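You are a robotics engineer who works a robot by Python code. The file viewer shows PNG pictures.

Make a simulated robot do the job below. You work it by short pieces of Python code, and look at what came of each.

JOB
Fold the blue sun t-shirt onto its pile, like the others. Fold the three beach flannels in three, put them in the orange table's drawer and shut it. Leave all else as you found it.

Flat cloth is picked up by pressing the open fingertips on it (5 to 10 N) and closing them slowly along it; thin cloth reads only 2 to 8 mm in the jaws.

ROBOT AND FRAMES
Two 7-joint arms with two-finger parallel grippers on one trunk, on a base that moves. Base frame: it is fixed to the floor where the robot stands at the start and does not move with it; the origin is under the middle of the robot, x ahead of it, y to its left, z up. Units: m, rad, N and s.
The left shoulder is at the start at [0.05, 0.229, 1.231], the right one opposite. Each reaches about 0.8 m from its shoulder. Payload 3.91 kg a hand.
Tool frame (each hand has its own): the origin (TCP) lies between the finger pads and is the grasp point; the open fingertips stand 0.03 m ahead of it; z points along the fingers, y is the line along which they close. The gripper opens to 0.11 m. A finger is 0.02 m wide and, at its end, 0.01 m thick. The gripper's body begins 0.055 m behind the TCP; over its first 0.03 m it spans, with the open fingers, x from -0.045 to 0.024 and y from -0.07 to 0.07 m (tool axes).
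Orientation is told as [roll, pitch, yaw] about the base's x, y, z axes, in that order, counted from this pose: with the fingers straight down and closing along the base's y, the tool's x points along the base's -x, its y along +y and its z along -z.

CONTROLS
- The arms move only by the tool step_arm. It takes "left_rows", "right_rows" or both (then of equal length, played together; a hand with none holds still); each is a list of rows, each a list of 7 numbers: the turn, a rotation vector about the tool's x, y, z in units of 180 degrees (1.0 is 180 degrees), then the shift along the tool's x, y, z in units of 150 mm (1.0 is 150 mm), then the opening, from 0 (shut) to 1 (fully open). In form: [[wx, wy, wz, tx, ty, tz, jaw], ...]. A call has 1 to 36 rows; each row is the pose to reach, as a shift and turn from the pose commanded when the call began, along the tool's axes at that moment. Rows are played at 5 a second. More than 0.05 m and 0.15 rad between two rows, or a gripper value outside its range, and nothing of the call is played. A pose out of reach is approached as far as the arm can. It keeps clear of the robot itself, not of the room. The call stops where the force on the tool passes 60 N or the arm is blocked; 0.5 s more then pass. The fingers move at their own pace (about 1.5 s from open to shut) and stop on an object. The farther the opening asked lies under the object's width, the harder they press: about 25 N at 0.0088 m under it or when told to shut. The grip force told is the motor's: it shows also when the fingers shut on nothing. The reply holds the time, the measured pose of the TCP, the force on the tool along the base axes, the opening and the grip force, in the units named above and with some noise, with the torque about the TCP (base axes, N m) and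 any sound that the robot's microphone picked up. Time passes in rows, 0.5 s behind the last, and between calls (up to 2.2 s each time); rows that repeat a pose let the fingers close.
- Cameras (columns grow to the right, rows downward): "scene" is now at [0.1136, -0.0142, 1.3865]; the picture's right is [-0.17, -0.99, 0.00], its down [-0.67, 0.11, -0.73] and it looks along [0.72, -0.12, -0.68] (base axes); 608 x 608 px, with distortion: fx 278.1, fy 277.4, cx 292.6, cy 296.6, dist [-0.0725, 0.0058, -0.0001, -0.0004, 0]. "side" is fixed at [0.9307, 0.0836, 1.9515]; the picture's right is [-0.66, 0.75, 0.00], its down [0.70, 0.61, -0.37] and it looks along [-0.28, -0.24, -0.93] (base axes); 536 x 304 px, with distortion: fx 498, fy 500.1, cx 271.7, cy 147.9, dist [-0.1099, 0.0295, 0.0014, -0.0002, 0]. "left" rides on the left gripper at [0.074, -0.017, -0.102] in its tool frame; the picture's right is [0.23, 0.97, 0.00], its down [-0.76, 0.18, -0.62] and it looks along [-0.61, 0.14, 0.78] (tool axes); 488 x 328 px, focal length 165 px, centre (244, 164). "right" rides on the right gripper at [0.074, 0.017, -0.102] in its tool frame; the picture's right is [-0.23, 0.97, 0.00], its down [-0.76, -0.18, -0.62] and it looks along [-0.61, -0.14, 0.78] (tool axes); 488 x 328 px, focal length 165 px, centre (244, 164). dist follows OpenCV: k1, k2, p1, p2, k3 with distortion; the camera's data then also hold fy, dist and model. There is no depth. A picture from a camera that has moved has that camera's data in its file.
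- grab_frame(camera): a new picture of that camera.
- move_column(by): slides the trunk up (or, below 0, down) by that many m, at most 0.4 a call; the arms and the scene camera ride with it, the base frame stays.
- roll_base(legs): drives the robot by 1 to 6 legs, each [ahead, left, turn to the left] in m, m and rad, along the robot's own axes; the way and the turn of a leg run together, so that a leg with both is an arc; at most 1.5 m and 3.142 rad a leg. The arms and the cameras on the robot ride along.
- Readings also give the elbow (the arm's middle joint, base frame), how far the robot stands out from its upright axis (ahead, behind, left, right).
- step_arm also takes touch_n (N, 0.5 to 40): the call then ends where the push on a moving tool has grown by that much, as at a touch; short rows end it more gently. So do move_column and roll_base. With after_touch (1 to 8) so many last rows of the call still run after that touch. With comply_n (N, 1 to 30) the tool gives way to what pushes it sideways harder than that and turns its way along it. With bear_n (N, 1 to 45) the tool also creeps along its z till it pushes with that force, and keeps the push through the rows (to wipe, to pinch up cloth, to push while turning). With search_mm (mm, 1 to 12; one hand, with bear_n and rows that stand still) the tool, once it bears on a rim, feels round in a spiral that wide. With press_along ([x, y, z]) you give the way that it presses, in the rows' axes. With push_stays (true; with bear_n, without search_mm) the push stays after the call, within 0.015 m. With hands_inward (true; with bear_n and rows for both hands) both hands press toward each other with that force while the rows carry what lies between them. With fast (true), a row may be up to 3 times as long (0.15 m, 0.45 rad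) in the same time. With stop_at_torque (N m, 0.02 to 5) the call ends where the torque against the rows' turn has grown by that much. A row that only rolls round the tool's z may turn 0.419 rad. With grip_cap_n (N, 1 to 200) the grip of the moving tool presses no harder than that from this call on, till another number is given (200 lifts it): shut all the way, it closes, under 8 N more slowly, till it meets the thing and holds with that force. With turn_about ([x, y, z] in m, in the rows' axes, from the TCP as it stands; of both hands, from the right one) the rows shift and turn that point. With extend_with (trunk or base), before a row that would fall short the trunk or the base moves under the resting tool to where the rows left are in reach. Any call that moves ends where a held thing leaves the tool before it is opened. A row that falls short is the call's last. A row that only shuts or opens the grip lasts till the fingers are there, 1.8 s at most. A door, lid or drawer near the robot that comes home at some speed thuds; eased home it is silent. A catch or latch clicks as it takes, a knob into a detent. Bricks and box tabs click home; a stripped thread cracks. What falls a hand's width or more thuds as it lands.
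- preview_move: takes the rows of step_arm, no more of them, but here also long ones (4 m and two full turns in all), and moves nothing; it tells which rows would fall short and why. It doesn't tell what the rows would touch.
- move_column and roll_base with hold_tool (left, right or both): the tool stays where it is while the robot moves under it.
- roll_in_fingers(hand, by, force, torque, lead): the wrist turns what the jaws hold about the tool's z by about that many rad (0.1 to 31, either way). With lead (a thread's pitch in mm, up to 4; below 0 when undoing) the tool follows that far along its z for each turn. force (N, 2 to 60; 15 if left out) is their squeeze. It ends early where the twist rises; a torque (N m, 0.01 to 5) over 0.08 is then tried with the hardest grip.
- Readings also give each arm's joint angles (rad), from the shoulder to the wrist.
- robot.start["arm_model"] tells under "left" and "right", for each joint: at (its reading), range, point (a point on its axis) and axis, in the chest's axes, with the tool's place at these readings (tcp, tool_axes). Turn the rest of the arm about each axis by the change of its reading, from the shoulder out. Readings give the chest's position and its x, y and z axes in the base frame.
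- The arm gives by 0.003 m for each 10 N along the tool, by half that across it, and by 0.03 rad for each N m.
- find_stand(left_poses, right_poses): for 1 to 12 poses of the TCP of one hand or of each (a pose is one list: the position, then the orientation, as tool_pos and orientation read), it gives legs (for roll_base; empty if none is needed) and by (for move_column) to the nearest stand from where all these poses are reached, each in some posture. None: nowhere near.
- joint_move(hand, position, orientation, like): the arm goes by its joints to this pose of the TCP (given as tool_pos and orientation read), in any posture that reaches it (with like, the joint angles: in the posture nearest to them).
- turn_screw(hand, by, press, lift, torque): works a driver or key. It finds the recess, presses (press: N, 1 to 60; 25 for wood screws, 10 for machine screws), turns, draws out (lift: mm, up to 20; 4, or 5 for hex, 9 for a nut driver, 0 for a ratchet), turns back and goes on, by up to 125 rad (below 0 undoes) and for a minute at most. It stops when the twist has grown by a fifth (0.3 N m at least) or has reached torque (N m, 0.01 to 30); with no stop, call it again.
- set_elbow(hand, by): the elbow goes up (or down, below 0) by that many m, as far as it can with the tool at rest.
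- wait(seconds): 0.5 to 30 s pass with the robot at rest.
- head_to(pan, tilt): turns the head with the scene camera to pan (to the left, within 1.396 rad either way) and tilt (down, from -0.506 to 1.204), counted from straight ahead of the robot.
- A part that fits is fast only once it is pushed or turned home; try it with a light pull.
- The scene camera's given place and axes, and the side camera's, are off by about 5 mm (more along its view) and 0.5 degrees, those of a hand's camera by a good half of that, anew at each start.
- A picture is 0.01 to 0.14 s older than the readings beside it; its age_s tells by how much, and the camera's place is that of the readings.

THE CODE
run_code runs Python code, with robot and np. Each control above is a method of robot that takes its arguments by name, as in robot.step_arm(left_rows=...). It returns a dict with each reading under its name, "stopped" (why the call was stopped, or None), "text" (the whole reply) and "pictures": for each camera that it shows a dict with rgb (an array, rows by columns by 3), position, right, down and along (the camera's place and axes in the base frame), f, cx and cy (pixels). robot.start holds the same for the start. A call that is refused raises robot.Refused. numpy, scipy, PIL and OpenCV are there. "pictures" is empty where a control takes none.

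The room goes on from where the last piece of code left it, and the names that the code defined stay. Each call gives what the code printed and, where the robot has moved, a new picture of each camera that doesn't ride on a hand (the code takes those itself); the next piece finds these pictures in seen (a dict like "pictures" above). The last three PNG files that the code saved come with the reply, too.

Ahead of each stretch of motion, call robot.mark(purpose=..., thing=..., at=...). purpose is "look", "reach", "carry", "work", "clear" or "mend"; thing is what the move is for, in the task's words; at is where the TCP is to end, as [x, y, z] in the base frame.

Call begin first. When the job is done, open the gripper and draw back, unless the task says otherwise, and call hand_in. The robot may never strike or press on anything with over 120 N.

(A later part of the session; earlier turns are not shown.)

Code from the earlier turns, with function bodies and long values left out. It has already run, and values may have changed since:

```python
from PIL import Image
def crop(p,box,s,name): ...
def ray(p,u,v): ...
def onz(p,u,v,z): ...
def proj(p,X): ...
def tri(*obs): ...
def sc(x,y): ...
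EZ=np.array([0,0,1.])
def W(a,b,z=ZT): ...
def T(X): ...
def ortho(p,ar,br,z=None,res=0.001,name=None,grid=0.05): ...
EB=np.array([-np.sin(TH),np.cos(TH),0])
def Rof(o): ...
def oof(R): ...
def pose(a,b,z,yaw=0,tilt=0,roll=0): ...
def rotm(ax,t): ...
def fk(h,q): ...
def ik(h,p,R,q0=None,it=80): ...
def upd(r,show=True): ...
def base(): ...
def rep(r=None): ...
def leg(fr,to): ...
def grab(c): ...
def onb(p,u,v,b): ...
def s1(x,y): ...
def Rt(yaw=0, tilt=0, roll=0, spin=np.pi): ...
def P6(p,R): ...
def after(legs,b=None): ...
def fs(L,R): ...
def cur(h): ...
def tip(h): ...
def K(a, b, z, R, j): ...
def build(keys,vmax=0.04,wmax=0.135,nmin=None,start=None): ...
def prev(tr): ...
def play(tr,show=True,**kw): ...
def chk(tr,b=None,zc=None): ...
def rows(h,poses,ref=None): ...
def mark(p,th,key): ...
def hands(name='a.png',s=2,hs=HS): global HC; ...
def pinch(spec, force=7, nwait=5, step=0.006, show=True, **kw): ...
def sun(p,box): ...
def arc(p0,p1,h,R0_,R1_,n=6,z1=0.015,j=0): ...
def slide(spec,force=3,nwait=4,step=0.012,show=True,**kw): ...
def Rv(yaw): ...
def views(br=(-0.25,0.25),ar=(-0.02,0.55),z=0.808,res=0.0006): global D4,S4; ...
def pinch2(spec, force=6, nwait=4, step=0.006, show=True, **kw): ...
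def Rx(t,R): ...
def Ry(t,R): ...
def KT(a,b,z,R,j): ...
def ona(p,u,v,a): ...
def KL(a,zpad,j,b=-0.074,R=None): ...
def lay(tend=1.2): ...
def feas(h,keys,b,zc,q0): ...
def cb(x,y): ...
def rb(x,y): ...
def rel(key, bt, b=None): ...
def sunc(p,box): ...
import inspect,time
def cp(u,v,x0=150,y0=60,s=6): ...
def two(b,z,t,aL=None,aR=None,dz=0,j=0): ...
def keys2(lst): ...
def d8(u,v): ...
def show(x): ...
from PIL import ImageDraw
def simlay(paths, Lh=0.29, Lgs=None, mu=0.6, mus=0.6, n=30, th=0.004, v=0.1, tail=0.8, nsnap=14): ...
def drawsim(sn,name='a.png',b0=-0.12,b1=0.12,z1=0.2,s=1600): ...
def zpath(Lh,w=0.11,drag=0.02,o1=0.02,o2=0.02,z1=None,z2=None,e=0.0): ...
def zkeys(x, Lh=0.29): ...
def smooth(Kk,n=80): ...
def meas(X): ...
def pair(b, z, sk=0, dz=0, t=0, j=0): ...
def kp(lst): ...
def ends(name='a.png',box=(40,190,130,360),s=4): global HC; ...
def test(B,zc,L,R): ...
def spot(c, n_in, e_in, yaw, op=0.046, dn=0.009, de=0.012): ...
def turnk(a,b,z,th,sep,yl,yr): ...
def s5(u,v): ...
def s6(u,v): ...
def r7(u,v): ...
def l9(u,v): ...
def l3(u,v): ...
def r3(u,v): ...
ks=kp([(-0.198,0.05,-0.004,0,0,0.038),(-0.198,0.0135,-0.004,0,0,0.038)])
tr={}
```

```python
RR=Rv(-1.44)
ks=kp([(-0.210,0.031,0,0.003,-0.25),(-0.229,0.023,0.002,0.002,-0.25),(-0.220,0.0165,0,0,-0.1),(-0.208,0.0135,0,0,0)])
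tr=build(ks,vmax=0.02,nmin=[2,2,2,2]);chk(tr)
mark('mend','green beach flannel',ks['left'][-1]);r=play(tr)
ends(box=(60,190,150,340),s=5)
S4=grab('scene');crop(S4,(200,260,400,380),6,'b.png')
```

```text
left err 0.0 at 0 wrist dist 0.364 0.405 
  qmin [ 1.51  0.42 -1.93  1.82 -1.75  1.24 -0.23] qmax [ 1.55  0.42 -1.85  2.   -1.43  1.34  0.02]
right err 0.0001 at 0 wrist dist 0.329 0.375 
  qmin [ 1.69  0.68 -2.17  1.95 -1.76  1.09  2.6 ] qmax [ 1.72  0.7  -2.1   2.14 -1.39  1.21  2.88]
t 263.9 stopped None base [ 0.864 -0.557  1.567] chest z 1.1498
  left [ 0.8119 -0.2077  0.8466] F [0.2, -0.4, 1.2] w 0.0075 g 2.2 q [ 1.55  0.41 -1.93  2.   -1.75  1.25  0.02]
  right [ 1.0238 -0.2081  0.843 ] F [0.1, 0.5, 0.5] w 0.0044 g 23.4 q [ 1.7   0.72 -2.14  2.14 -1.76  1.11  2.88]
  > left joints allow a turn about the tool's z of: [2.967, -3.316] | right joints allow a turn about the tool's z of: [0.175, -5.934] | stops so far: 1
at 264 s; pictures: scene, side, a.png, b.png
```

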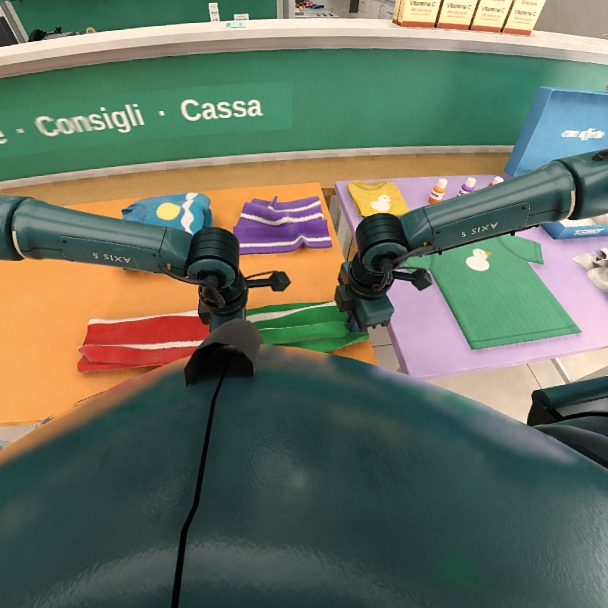

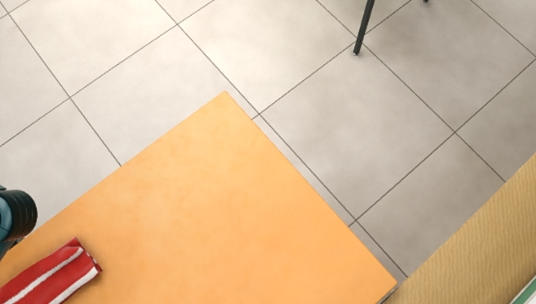

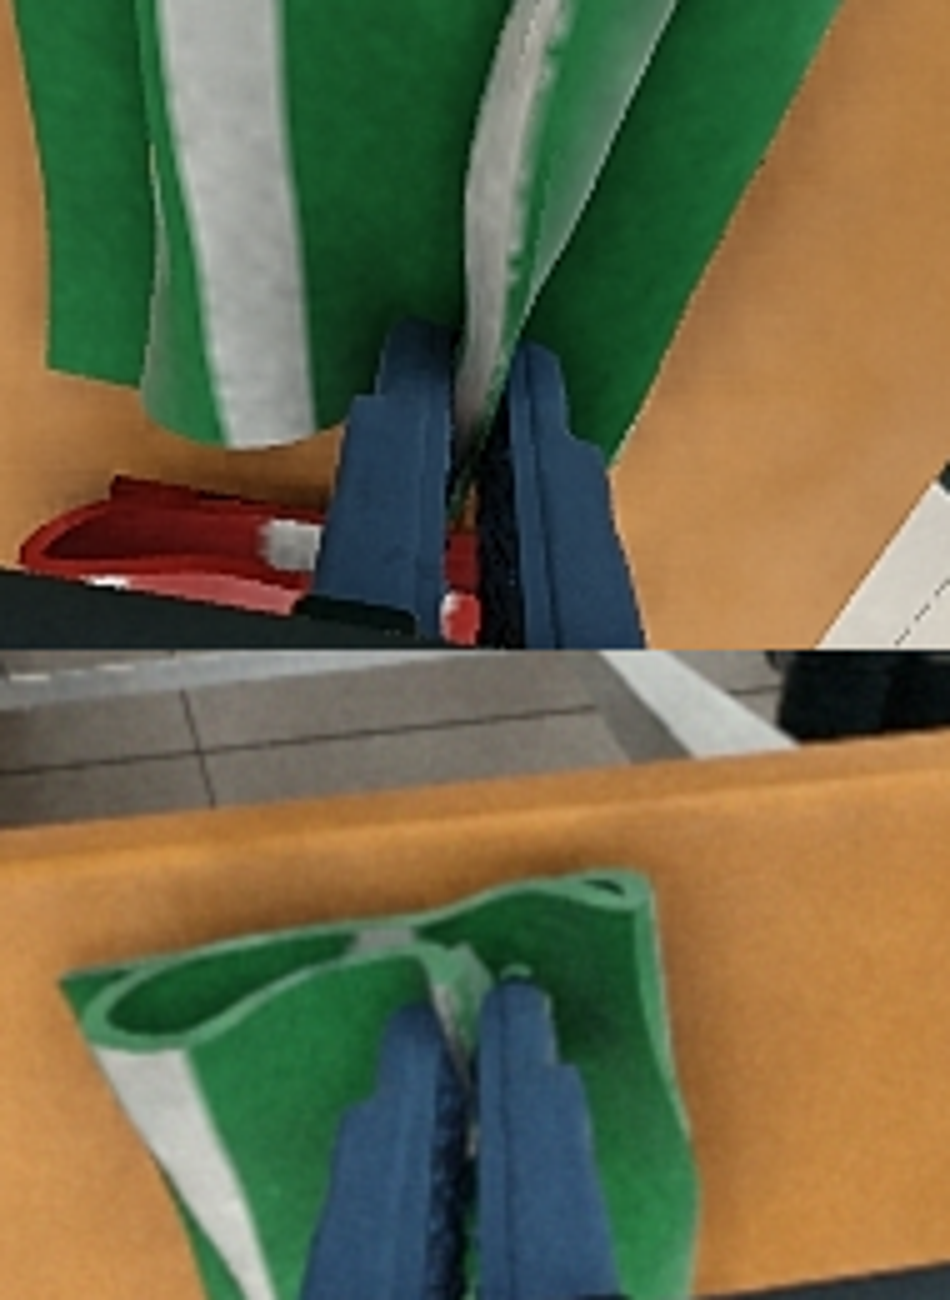

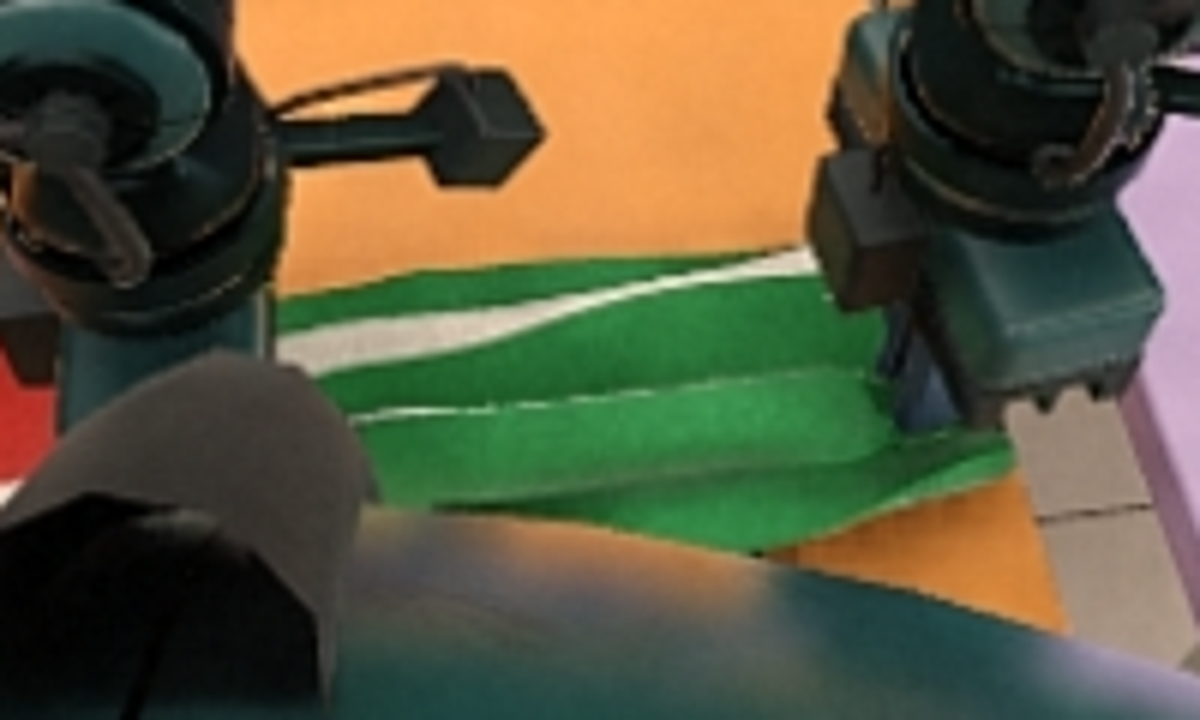

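```python
def l5(u,v): return (HC['left'],150+u/5,60+v/5)
def r5(u,v): return (HC['right'],150+u/5,60+(v-650)/5)
for nm,p,z in [('free L',l5(48,365),0.806),('free L mid',l5(15,5),0.806),('fold2 L',l5(140,395),0.818),('fold1 L',l5(615,460),0.811),('fold1 Lmid',l5(835,5),0.811),('free R',r5(60,975),0.802),('fold2 R',r5(83,1025),0.813),('fold1 R',r5(648,885),0.807),('fold1 Rmid',r5(690,1290),0.807)]:
    print(nm,T(onz(*p,z)).round(3))
crop(HC['right'],(210,90,300,160),12,'a.png');crop(HC['left'],(210,90,300,170),12,'b.png')
```

```text
free L [ 0.797 -0.128  0.806]
free L mid [ 0.857 -0.13   0.806]
fold2 L [ 0.801 -0.149  0.818]
fold1 L [ 0.8   -0.239  0.811]
fold1 Lmid [ 0.881 -0.246  0.811]
free R [ 1.04  -0.133  0.802]
fold2 R [ 1.035 -0.139  0.813]
fold1 R [ 1.048 -0.24   0.807]
fold1 Rmid [ 0.948 -0.253  0.807]
at 264 s; pictures: a.png, b.png
```

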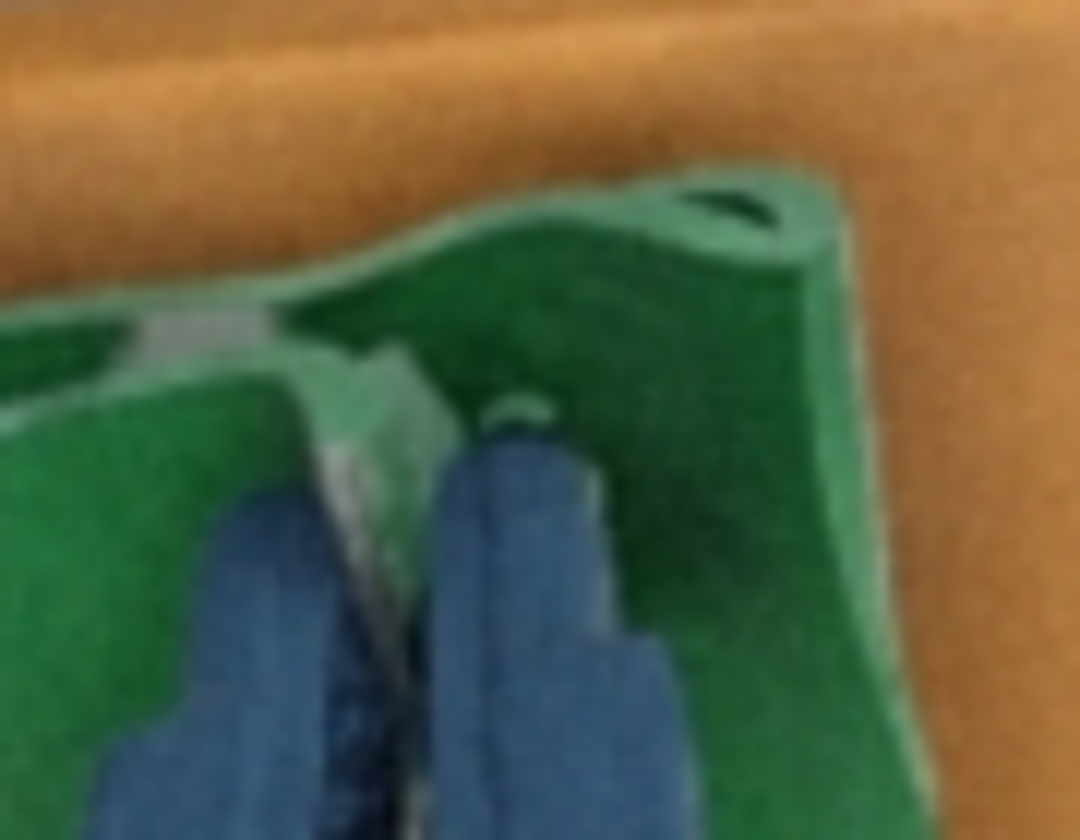

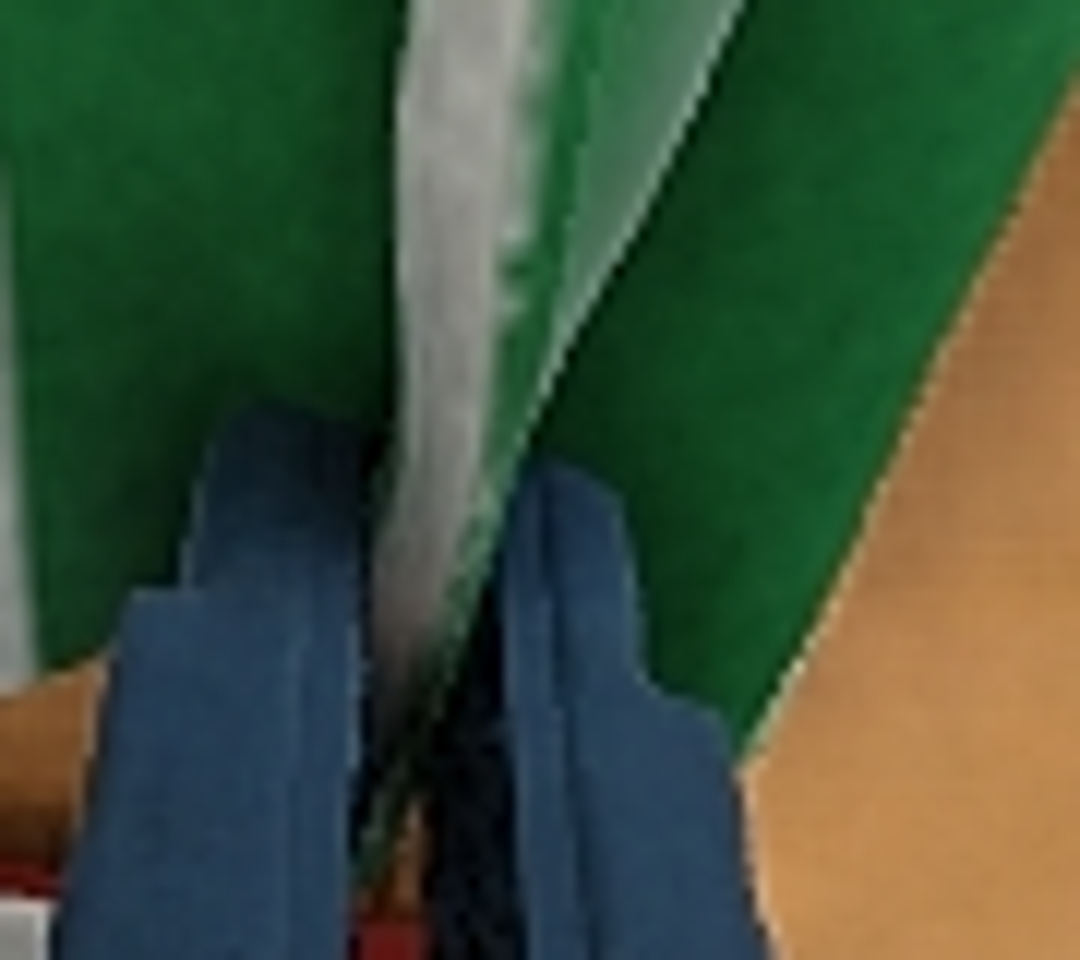

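```python
def simrel(cases,ds=0.006,th=0.0036,T1=1.0,T2=1.3,nsnap=10):
    # ground = top of 2nd layer (z=0.008). chain from the 2nd layer (pinned) round fold 2 to the hem. x: 0 at wanted fold 2, hem should end at -0.108
    B=len(cases);L2=0.05;Lt=L2+0.004+0.112;n=int(round(Lt/ds))+1;g=9.81;m=ds;dt=6e-5;G=0.008
    A=lambda k:np.array([c[k] for c in cases],float)
    EI=(g*A('Lg')**3)[:,None];tau=A('tau')[:,None];mu=A('mu');ks=m*0.11/dt**2;kc=m*0.02/dt**2
    depth=A('depth');icr=n-1-int(round(0.036/ds));nd=np.round(depth/ds).astype(int)
    def pose(t):
        s=min(1,t/(0.7*T1));s=s*s*(3-2*s);u=max(0,t-T1)
        x=0.02+(A('x')-0.02)*s+A('vx')*min(u,0.4);z=0.06+(A('z')-0.06)*s+A('vz')*min(u,0.6);return np.stack([x,z],1),A('tilt')*s,min(0.04,u*0.07)
    P,tl,op=pose(0)
    X=np.zeros((B,n,2))
    for b in range(B):
        ie=icr-nd[b];L=ie*ds
        pts=np.array([[-L2,G+th/2],[-L2+0.5*max(0.01,L-0.07),G+th/2],[0.005,0.02],[0.022,0.06]]);tt=np.r_[0,np.cumsum(np.linalg.norm(np.diff(pts,axis=0),axis=1))]
        X[b,:ie+1]=np.stack([np.interp(np.linspace(0,tt[-1],ie+1),tt,pts[:,k]) for k in (0,1)],1)
        for i in range(ie+1,n): X[b,i]=[0.02-0.002*np.sign(i-icr),0.06+(nd[b]-abs(i-icr))*ds]
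    idx=np.arange(n)[None];held=np.abs(idx-icr)<=nd[:,None];hh=(nd[:,None]-np.abs(idx-icr))*ds*0.97;ww=-np.sign(idx-icr)*0.0019*np.ones((B,1))
    V=np.zeros_like(X);snaps=[];N=int((T1+T2)/dt);I,J=np.meshgrid(np.arange(n),np.arange(n-1),indexing='ij');ok=(I-J>2)|(J-I>1);a0=None;x0=X[:,0].copy()
    for k in range(N):
        t=k*dt
        if k%10==0:
            P,tl,op=pose(t);up=np.stack([-np.sin(tl),np.cos(tl)],1);sd=np.stack([np.cos(tl),np.sin(tl)],1)
            Xh=P[:,None]+hh[...,None]*up[:,None]+ww[...,None]*sd[:,None]
        E=X[:,1:]-X[:,:-1];l=np.sqrt((E**2).sum(-1));U=E/l[...,None];dV=V[:,1:]-V[:,:-1]
        f=(ks*(l-ds)+0.15*m/dt*(dV*U).sum(-1))[...,None]*U;Nn=np.stack([-U[...,1],U[...,0]],-1)
        Up=np.concatenate([np.broadcast_to([1.,0],(B,1,2)),U[:,:-1]],1)
        ang=np.arctan2(Up[...,0]*U[...,1]-Up[...,1]*U[...,0],(Up*U).sum(-1));om=(dV*Nn).sum(-1)/l;da=np.diff(om,axis=1,prepend=0)
        M=EI*ang/ds+np.minimum(EI*tau/ds,0.05*m*ds*ds/dt)*da;Q=(M-np.concatenate([M[:,1:],np.zeros((B,1))],1))/l;f=f+Q[...,None]*Nn
        F=np.zeros_like(X);F[:,:-1]+=f;F[:,1:]-=f;F[...,1]-=m*g;F-=(25 if t<T1 else 4)*m*V
        pen=np.maximum(0,G+th/2-X[...,1]);pen[:,:int(L2/ds)+4]=np.maximum(0,G-th/2-X[:,:int(L2/ds)+4,1]) if False else pen[:,:int(L2/ds)+4]
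        fn=np.maximum(0,kc*pen-(pen>0)*0.05*m/dt*V[...,1]);F[...,1]+=fn;F[...,0]-=np.clip(0.4*m/dt*V[...,0],-mu[:,None]*fn,mu[:,None]*fn)
        for sg in (1,-1):
            C=P+sd*sg*(0.0037+op/2+0.004)+up*0.004;D=X-C[:,None];s=np.clip((D*up[:,None]).sum(-1),0,0.06);d=D-s[...,None]*up[:,None];dn=np.sqrt((d**2).sum(-1))+1e-9
            F+=(0.3*kc*np.maximum(0,0.004+th/2-dn)/dn)[...,None]*d
        if k%60==0:
            D=X[:,:,None]-0.5*(X[:,None,1:]+X[:,None,:-1]);bb,ii,jj=np.nonzero(((D**2).sum(-1)<(0.5*ds+th+0.003)**2)&ok)
        if len(bb):
            A_=X[bb,jj];u=U[bb,jj];s=np.clip(((X[bb,ii]-A_)*u).sum(-1)/ds,0,1)[:,None];d=X[bb,ii]-A_-s*ds*u;dn=np.sqrt((d**2).sum(-1))+1e-9;nn=d/dn[:,None]
            pe=np.maximum(0,th-dn);vr=V[bb,ii]-(1-s)*V[bb,jj]-s*V[bb,jj+1];vn=(vr*nn).sum(-1)
            fn=np.maximum(0,0.3*kc*pe-(pe>0)*0.02*m/dt*vn);tn=np.stack([-nn[:,1],nn[:,0]],1)
            fc=fn[:,None]*nn-np.clip(0.08*m/dt*(vr*tn).sum(-1),-mu[bb]*fn,mu[bb]*fn)[:,None]*tn
            np.add.at(F,(bb,ii),fc);np.add.at(F,(bb,jj),-(1-s)*fc);np.add.at(F,(bb,jj+1),-s*fc)
        V+=F/m*dt;V[:,0]=0
        if t<T1: V[held]=((Xh-X)/(20*dt))[held]
        X+=V*dt
        if t>=T1-0.01 and (k-int((T1-0.01)/dt))%int(0.06/dt)==1 and len(snaps)<nsnap: snaps.append(X.copy())
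    snaps.append(X.copy());return np.array(snaps)
def drawrel(sn,cases,nc=4,s=2100,name='a.png'):
    B=sn.shape[1];w=int(0.15*s);h=int(0.075*s);im=Image.new('RGB',(w*nc,(h+4)*int(np.ceil(B/nc))),'white');d=ImageDraw.Draw(im)
    for i in range(B):
        ox,oy=(i%nc)*w,(i//nc)*(h+4)
        for x in (-0.108,0): d.line([(ox+(x+0.125)*s,oy),(ox+(x+0.125)*s,oy+h)],fill=(200,200,200))
        for k,X in enumerate(sn[:,i]):
            last=k==len(sn)-1;d.line([(ox+(p[0]+0.125)*s,oy+h-p[1]*s) for p in X],fill=(255,0,0) if last else ((0,0,0) if k==0 else (150,180,230)),width=2 if last or k==0 else 1)
        c=cases[i];d.text((ox+3,oy),'Lg%.3f t%.1f x%.3f z%.3f d%.3f'%(c['Lg'],c['tilt'],c['x'],c['z'],c['depth']),fill=(0,0,0))
    im.save(name)
cs=[]
for depth,x,z,tilt,vx,vz in [(0.018,-0.052,0.036,-0.5,-0.02,0.04),(0.018,-0.055,0.034,-0.9,-0.02,0.04),(0.018,-0.06,0.034,-1.2,0,0.04),(0.018,-0.04,0.05,-0.9,-0.1,0.0),(0.03,-0.045,0.034,-0.9,-0.02,0.04),(0.006,-0.065,0.03,-0.9,0,0.04)]:
    for Lg,tau in ((0.008,0.01),(0.011,0.01),(0.011,0.05),(0.015,0.03)):
        cs.append(dict(depth=depth,x=x,z=z,tilt=tilt,vx=vx,vz=vz,Lg=Lg,tau=tau,mu=1.1))
t0=time.time();sn=simrel(cs);print(time.time()-t0);drawrel(sn,cs)
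```

```text
39.31815052032471
at 264 s; pictures: a.png
```

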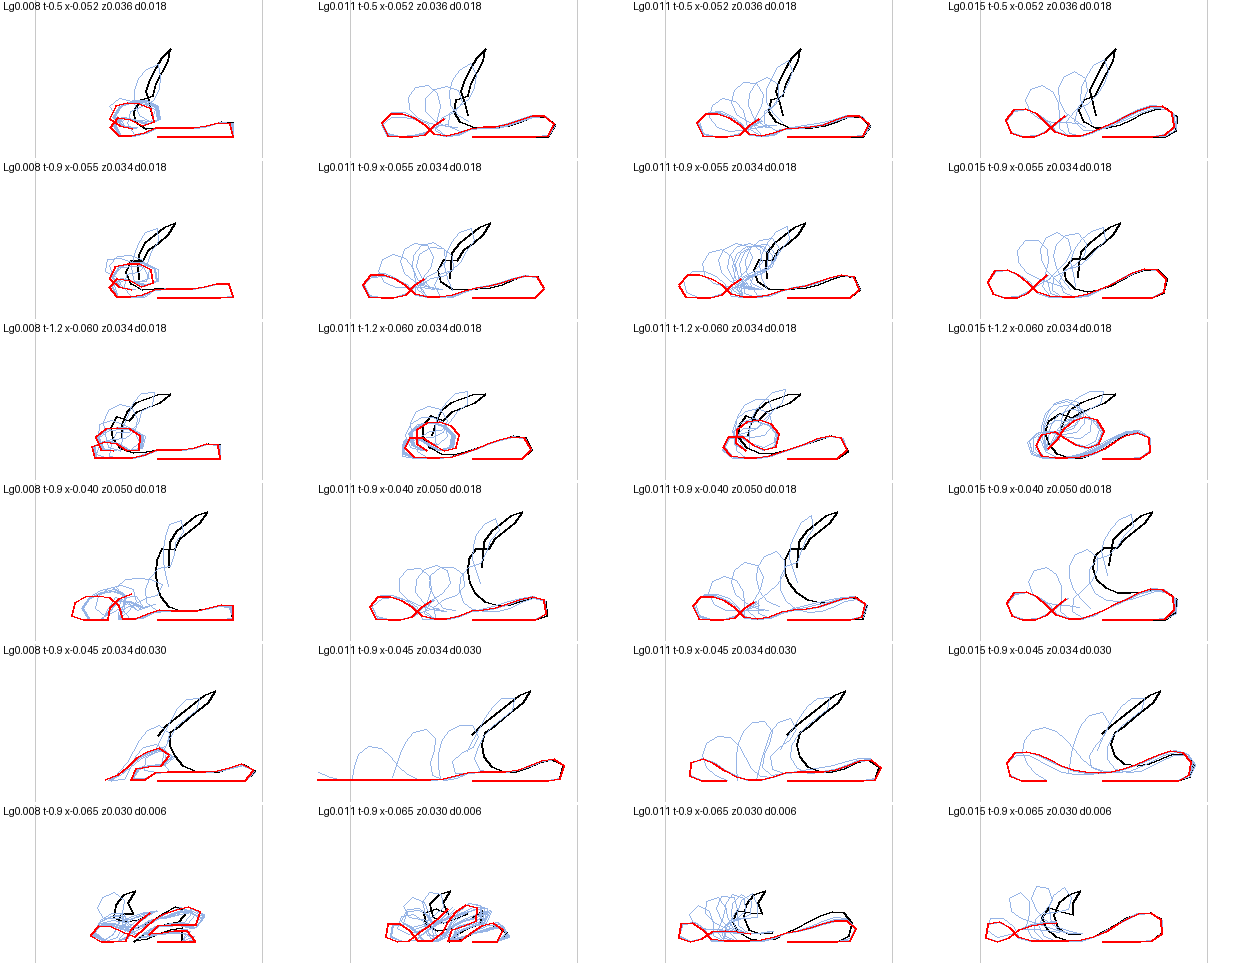

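```python
ks=kp([(-0.210,0.0145,0,0,0,0.012),(-0.218,0.017,0,0,0,0.036),(-0.21,0.052,0,0,0,0.044),(-0.155,0.05,0.006,0,0,0.046)])
tr=build(ks,vmax=0.022,nmin=[1,3,2,3]);chk(tr)
mark('mend','green beach flannel',ks['left'][-1]);r=play(tr)
ends(box=(40,190,130,380),s=4)
S4=grab('scene');crop(S4,(200,260,400,380),6,'b.png')
```

```text
left err 0.0002 at 6 wrist dist 0.352 0.397 
  qmin [ 1.55  0.42 -1.93  1.86 -1.76  1.25 -0.16] qmax [ 1.62  0.44 -1.86  2.05 -1.62  1.3   0.05]
right err 0.0 at 2 wrist dist 0.315 0.371 
  qmin [ 1.7   0.69 -2.14  1.97 -1.78  1.11  2.68] qmax [ 1.78  0.75 -2.07  2.19 -1.58  1.17  2.9 ]
t 266.7 stopped None base [ 0.864 -0.557  1.567] chest z 1.1529
  left [ 0.8122 -0.1581  0.8821] F [-0.2, 0.1, -0.1] w 0.0442 g 0.0 q [ 1.59  0.42 -1.86  1.86 -1.63  1.31 -0.14]
  right [ 1.0241 -0.1514  0.8787] F [-0.2, 0.1, -0.1] w 0.0466 g 0.0 q [ 1.73  0.7  -2.04  1.97 -1.61  1.18  2.68]
  > left joints allow a turn about the tool's z of: [2.793, -3.142] | right joints allow a turn about the tool's z of: [0.349, -5.585] | stops so far: 1
at 267 s; pictures: scene, side, a.png, b.png
```

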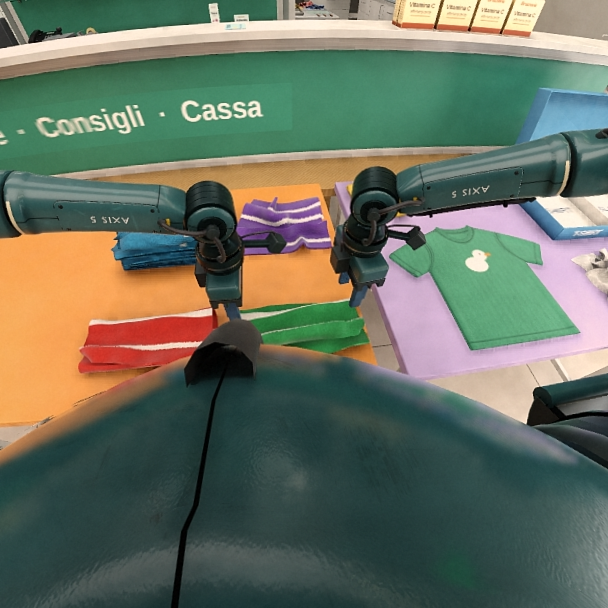

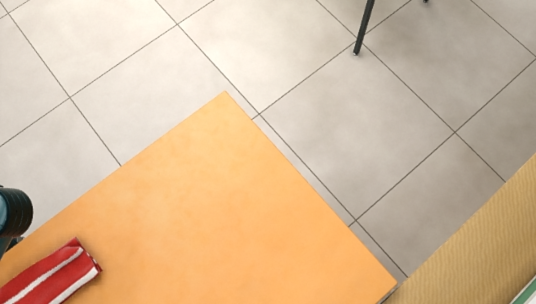

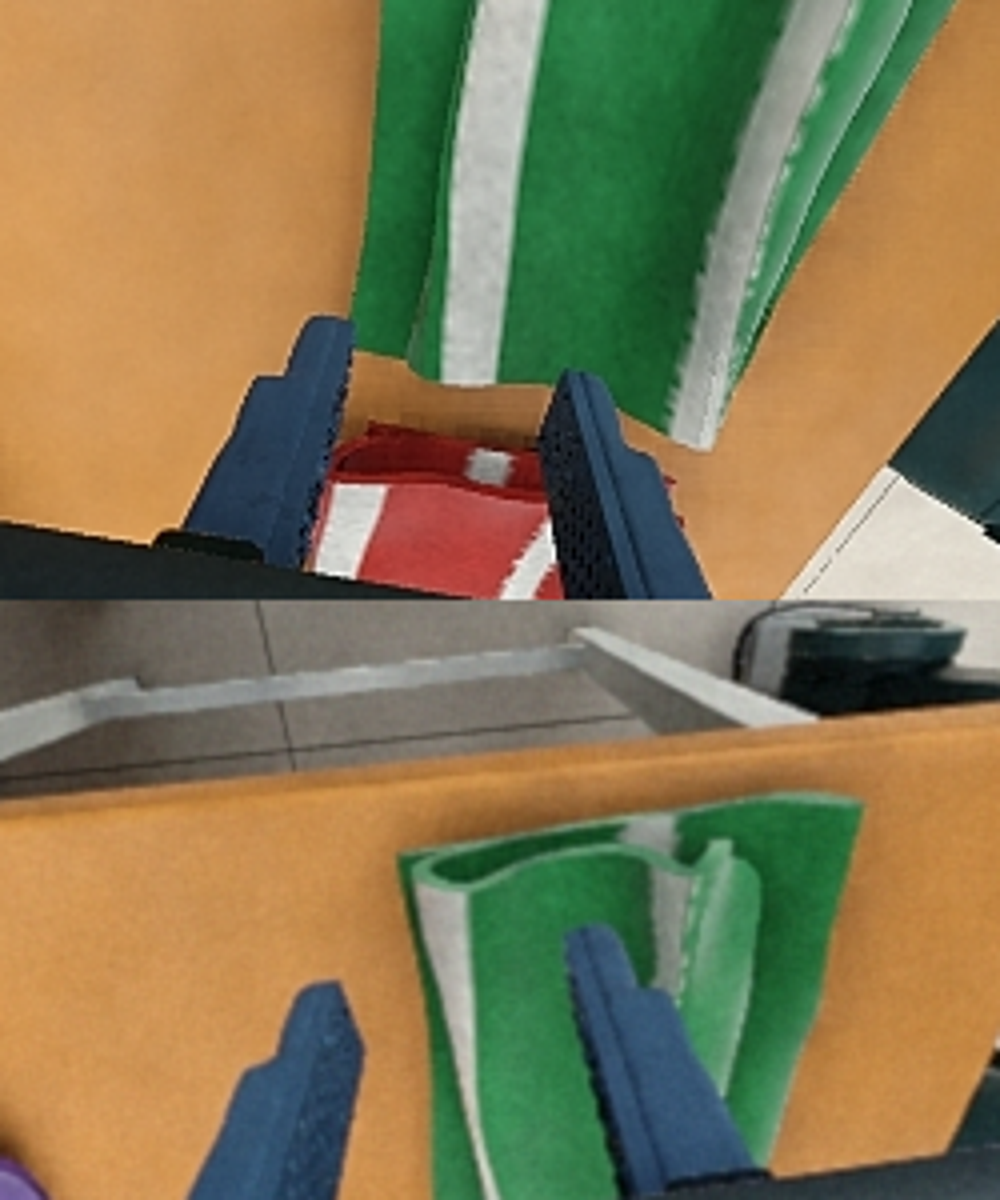

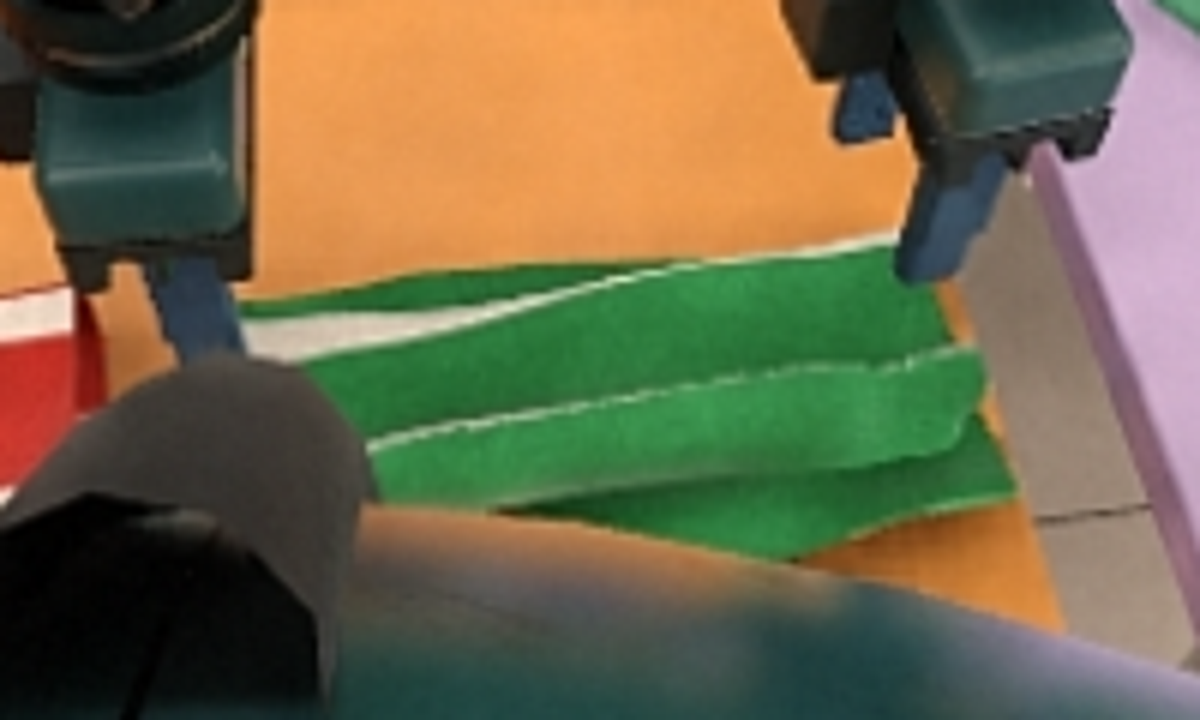

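```python
def l4(u,v): return (HC['left'],130+u/4,40+v/4)
def r4(u,v): return (HC['right'],130+u/4,40+(v-600)/4)
for nm,p,z in [('free L',l4(353,350),0.806),('nose L',l4(410,345),0.814),('s2 L',l4(472,340),0.82),('free R',r4(398,856),0.802),('nose R',r4(414,885),0.81),('s2 R',r4(447,905),0.818),('front R',r4(863,805),0.806)]:
    print(nm,T(onz(*p,z)).round(3))
ks=kp([(-0.153,0.026,0.010,0,-0.1,0.042),(-0.153,0.0108,0.010,0,-0.12,0.042),(-0.156,0.0125,0.010,0,-0.12,0.02),(-0.158,0.0135,0.010,0,-0.12,0.0),(-0.158,0.0145,0.010,0,-0.12,0.0)])
tr=build(ks,vmax=0.02,nmin=[2,2,3,3,2]);chk(tr)
mark('mend','green beach flannel',ks['left'][-1]);r=play(tr)
ends(box=(60,190,150,340),s=5)
```

```text
free L [ 0.795 -0.13   0.806]
nose L [ 0.804 -0.146  0.814]
s2 L [ 0.811 -0.162  0.82 ]
free R [ 1.042 -0.137  0.802]
nose R [ 1.037 -0.141  0.81 ]
s2 R [ 1.034 -0.15   0.818]
front R [ 1.045 -0.255  0.806]
left err 0.0002 at 2 wrist dist 0.411 0.431 
  qmin [ 1.5   0.38 -1.87  1.71 -1.6   1.29 -0.28] qmax [ 1.56  0.41 -1.86  1.8  -1.56  1.3  -0.2 ]
right err 0.0002 at 2 wrist dist 0.388 0.411 
  qmin [ 1.63  0.63 -2.05  1.8  -1.56  1.18  2.55] qmax [ 1.69  0.67 -2.04  1.9  -1.51  1.19  2.62]
t 275.7 stopped None base [ 0.864 -0.557  1.567] chest z 1.1529
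  left [ 0.8118 -0.1597  0.8481] F [-0.2, 0.7, 0.5] w 0.0082 g 2.8 q [ 1.51  0.4  -1.86  1.75 -1.57  1.29 -0.26]
  right [ 1.0233 -0.1492  0.8426] F [0.3, 0.5, 1.0] w 0.0075 g 3.9 q [ 1.63  0.64 -2.04  1.82 -1.52  1.19  2.58]
  > left joints allow a turn about the tool's z of: [2.618, -3.316] | right joints allow a turn about the tool's z of: [0.349, -5.585] | stops so far: 1
at 276 s; pictures: scene, side, a.png
```

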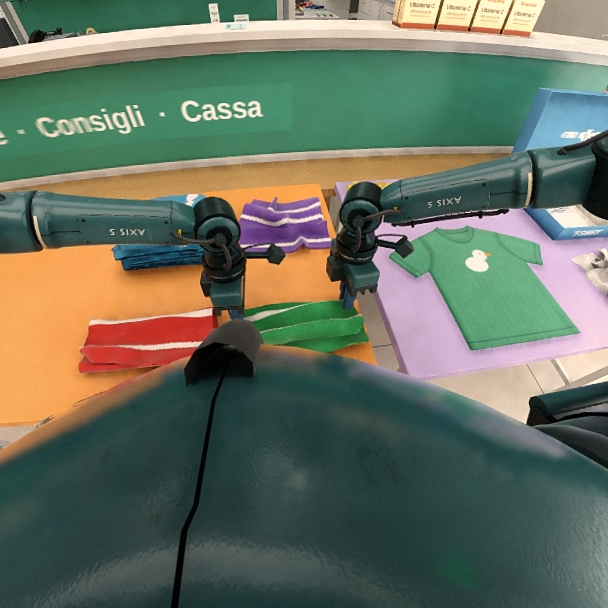

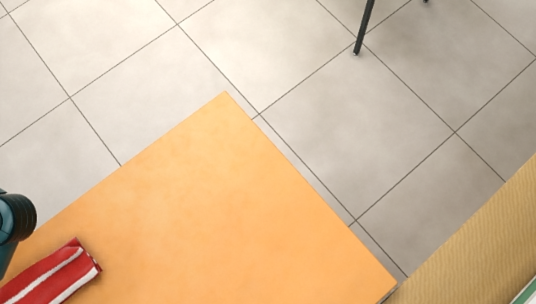

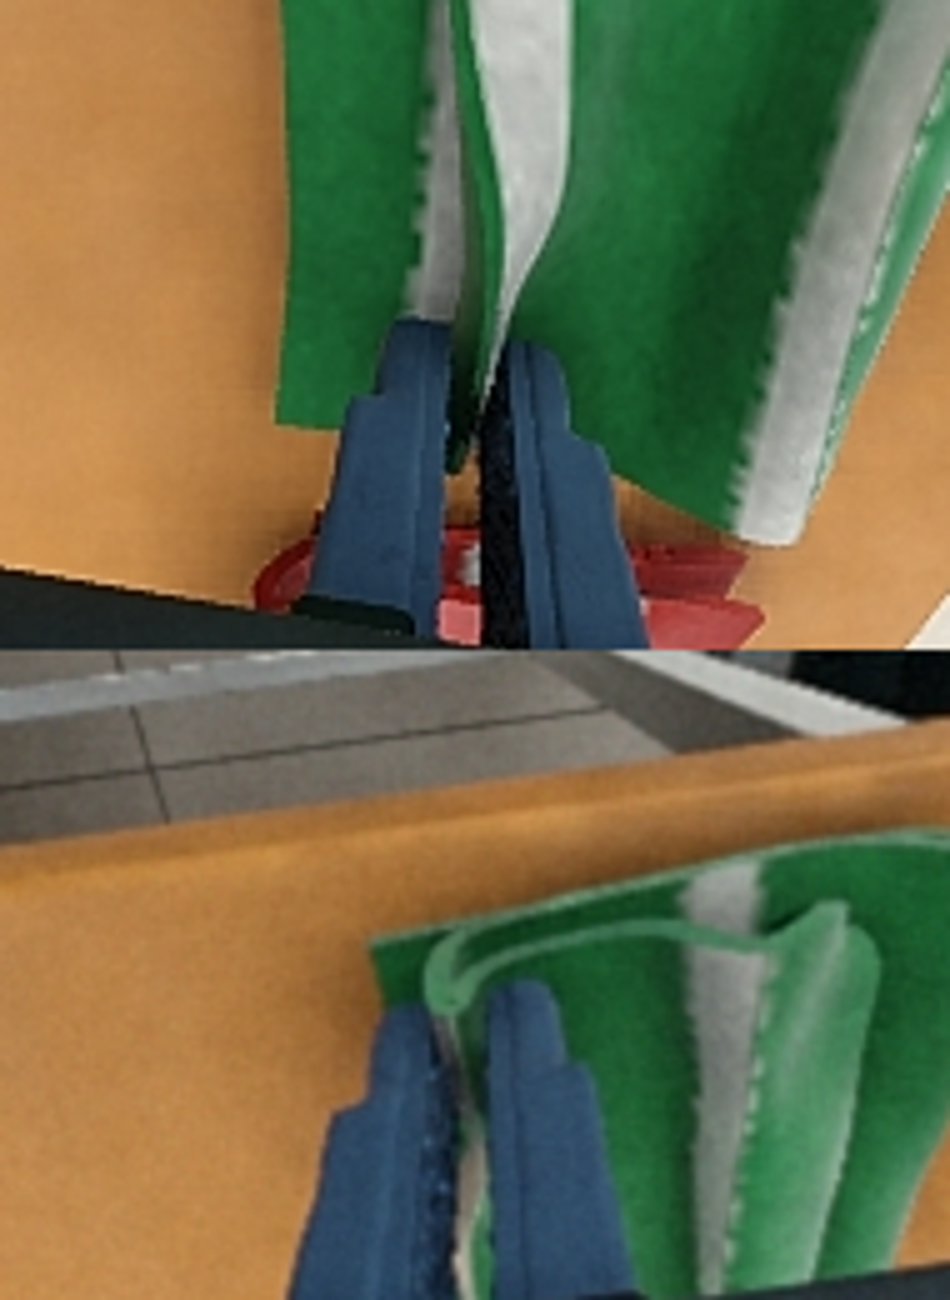

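```python
ks=kp([(-0.172,0.052,0.008,0,-0.05),(-0.212,0.10,0.002,0,0),(-0.232,0.128,-0.004,0,0)])
tr=build(ks,vmax=0.022,nmin=[2,3,2]);chk(tr)
mark('mend','green beach flannel',ks['left'][-1]);r=play(tr)
ends(box=(20,190,130,380),s=4)
S4=grab('scene');crop(S4,(200,240,400,380),6,'b.png')
```

```text
left err 0.0 at 1 wrist dist 0.327 0.408 
  qmin [ 1.55  0.41 -1.85  1.81 -1.59  1.31 -0.21] qmax [ 1.74  0.47 -1.74  2.14 -1.5   1.41  0.06]
right err 0.0 at 0 wrist dist 0.282 0.387 
  qmin [ 1.68  0.68 -2.04  1.9  -1.56  1.2   2.62] qmax [ 1.91  0.82 -1.96  2.31 -1.49  1.32  2.87]
t 277.6 stopped None base [ 0.864 -0.557  1.567] chest z 1.15
  left [ 0.8133 -0.2289  0.9616] F [-0.1, 0.2, -0.3] w 0.0048 g 22.5 q [ 1.76  0.46 -1.75  2.14 -1.47  1.4   0.07]
  right [ 1.0248 -0.2346  0.9577] F [0.0, 0.3, -0.2] w 0.0048 g 25.0 q [ 1.92  0.83 -1.95  2.33 -1.48  1.33  2.88]
  > left joints allow a turn about the tool's z of: [2.967, -2.967] | right joints allow a turn about the tool's z of: [0.175, -5.76] | stops so far: 1
at 278 s; pictures: scene, side, a.png, b.png
```

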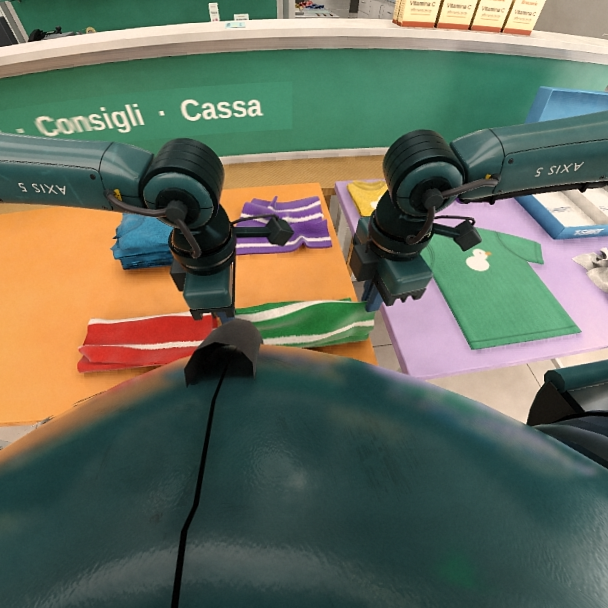

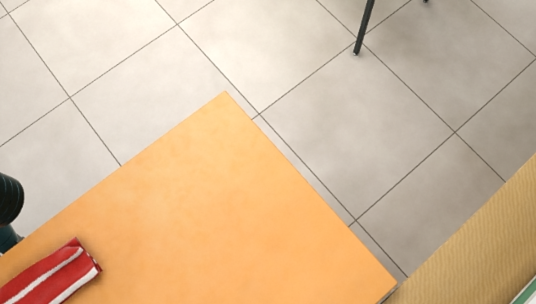

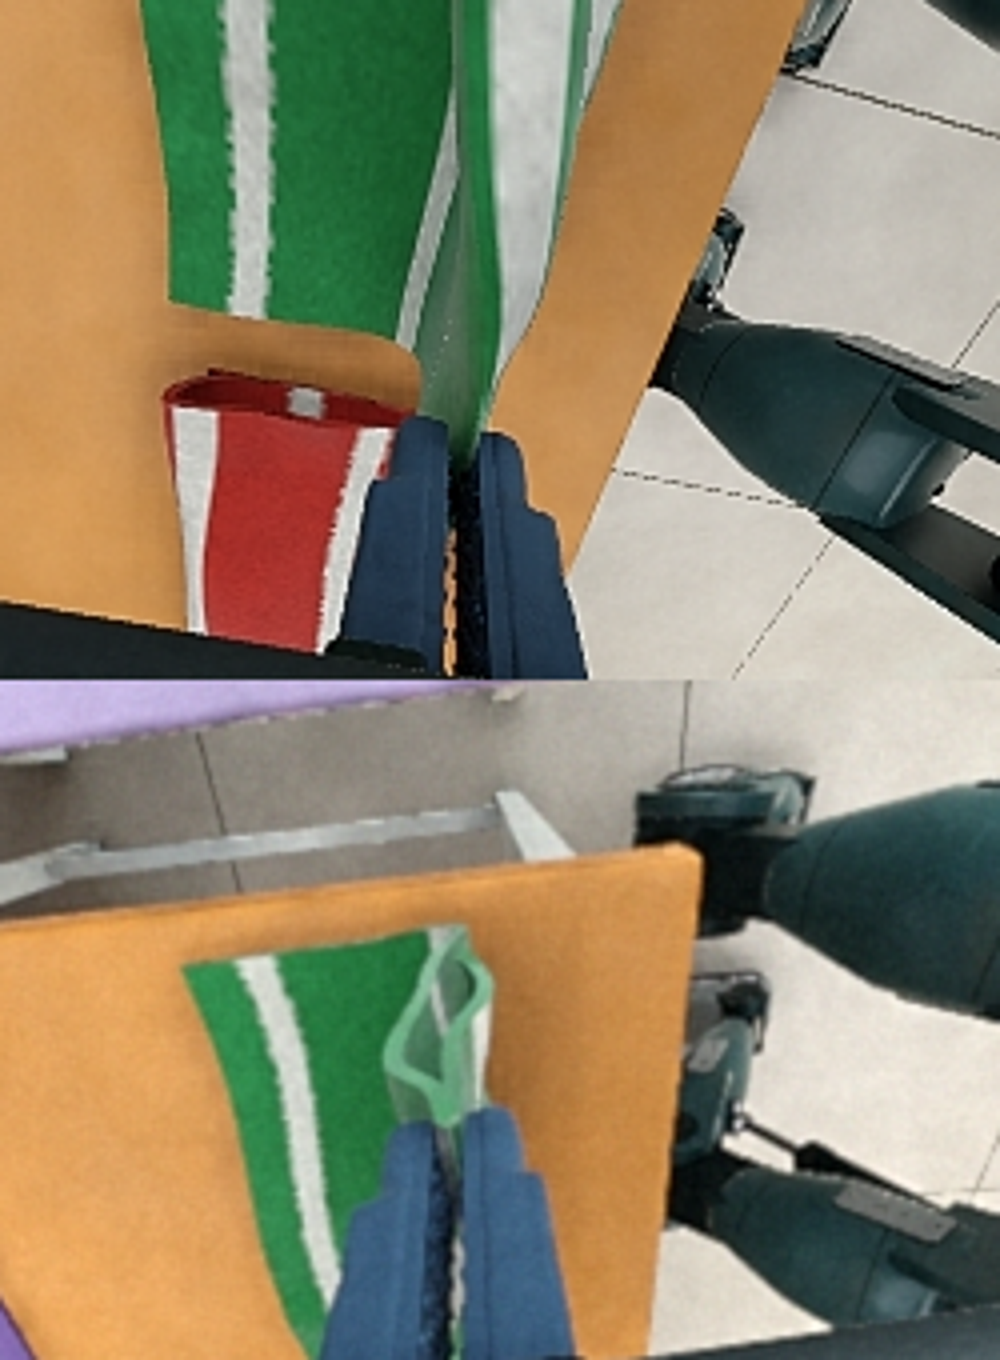

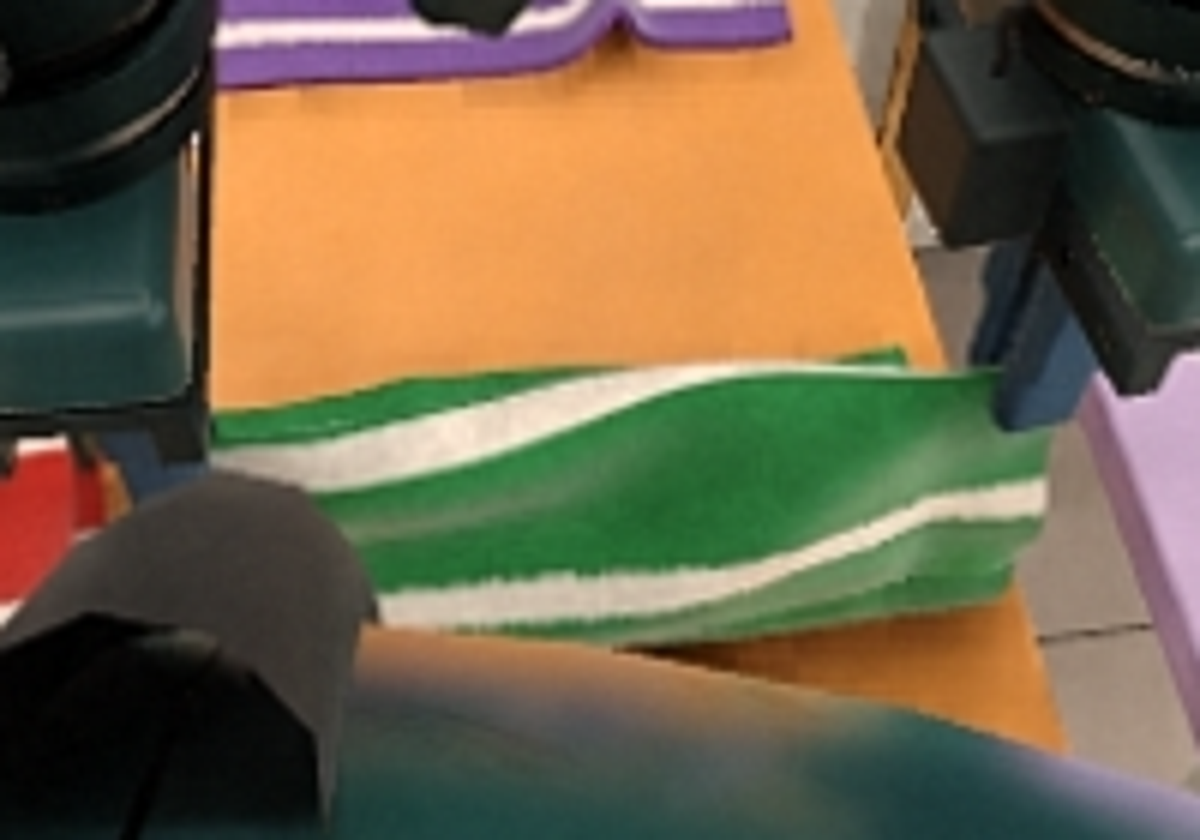

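```python
fL=T(onz(HC['left'],130+170/4,20+300/4,0.806));fR=T(onz(HC['right'],130+183/4,20+(968-680)/4,0.802));print(fL,fR)
bf=(fL[1]+fR[1])/2;sk=fR[1]-fL[1]
ks=kp([(bf-0.092,0.098,sk,0,-0.05),(bf-0.062,0.058,sk,0,-0.25),(bf-0.028,0.030,sk,0,-0.45),(bf-0.012,0.020,sk,0,-0.55)])
tr=build(ks,vmax=0.02,nmin=[2,3,3,2]);chk(tr)
mark('work','green beach flannel',ks['left'][-1]);r=play(tr)
ends(box=(40,190,150,400),s=4)
S4=grab('scene');crop(S4,(200,240,400,380),6,'b.png')
```

```text
[ 0.79384594 -0.12403261  0.806     ] [ 1.0427279  -0.13440002  0.802     ]
left err 0.0 at 9 wrist dist 0.339 0.534 
  qmin [ 1.42  0.22 -1.81  1.15 -1.5   1.37 -0.7 ] qmax [ 1.72  0.46 -1.77  2.1  -1.16  1.61  0.02]
right err 0.0 at 7 wrist dist 0.29 0.502 
  qmin [ 1.53  0.47 -2.01  1.35 -1.51  1.28  2.21] qmax [ 1.88  0.81 -1.97  2.28 -1.1   1.53  2.85]
t 280.9 stopped None base [ 0.864 -0.557  1.567] chest z 1.1499
  left [ 0.812  -0.1208  0.8487] F [-0.4, -0.2, -0.2] w 0.0044 g 22.8 q [ 1.41  0.23 -1.78  1.16 -1.18  1.61 -0.69]
  right [ 1.0231 -0.131   0.8443] F [-0.4, -0.1, 0.0] w 0.0044 g 25.4 q [ 1.53  0.47 -1.98  1.35 -1.1   1.52  2.21]
  > left joints allow a turn about the tool's z of: [2.269, -4.014] | right joints allow a turn about the tool's z of: [1.047, -5.236] | stops so far: 1
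at 281 s; pictures: scene, side, a.png, b.png
```

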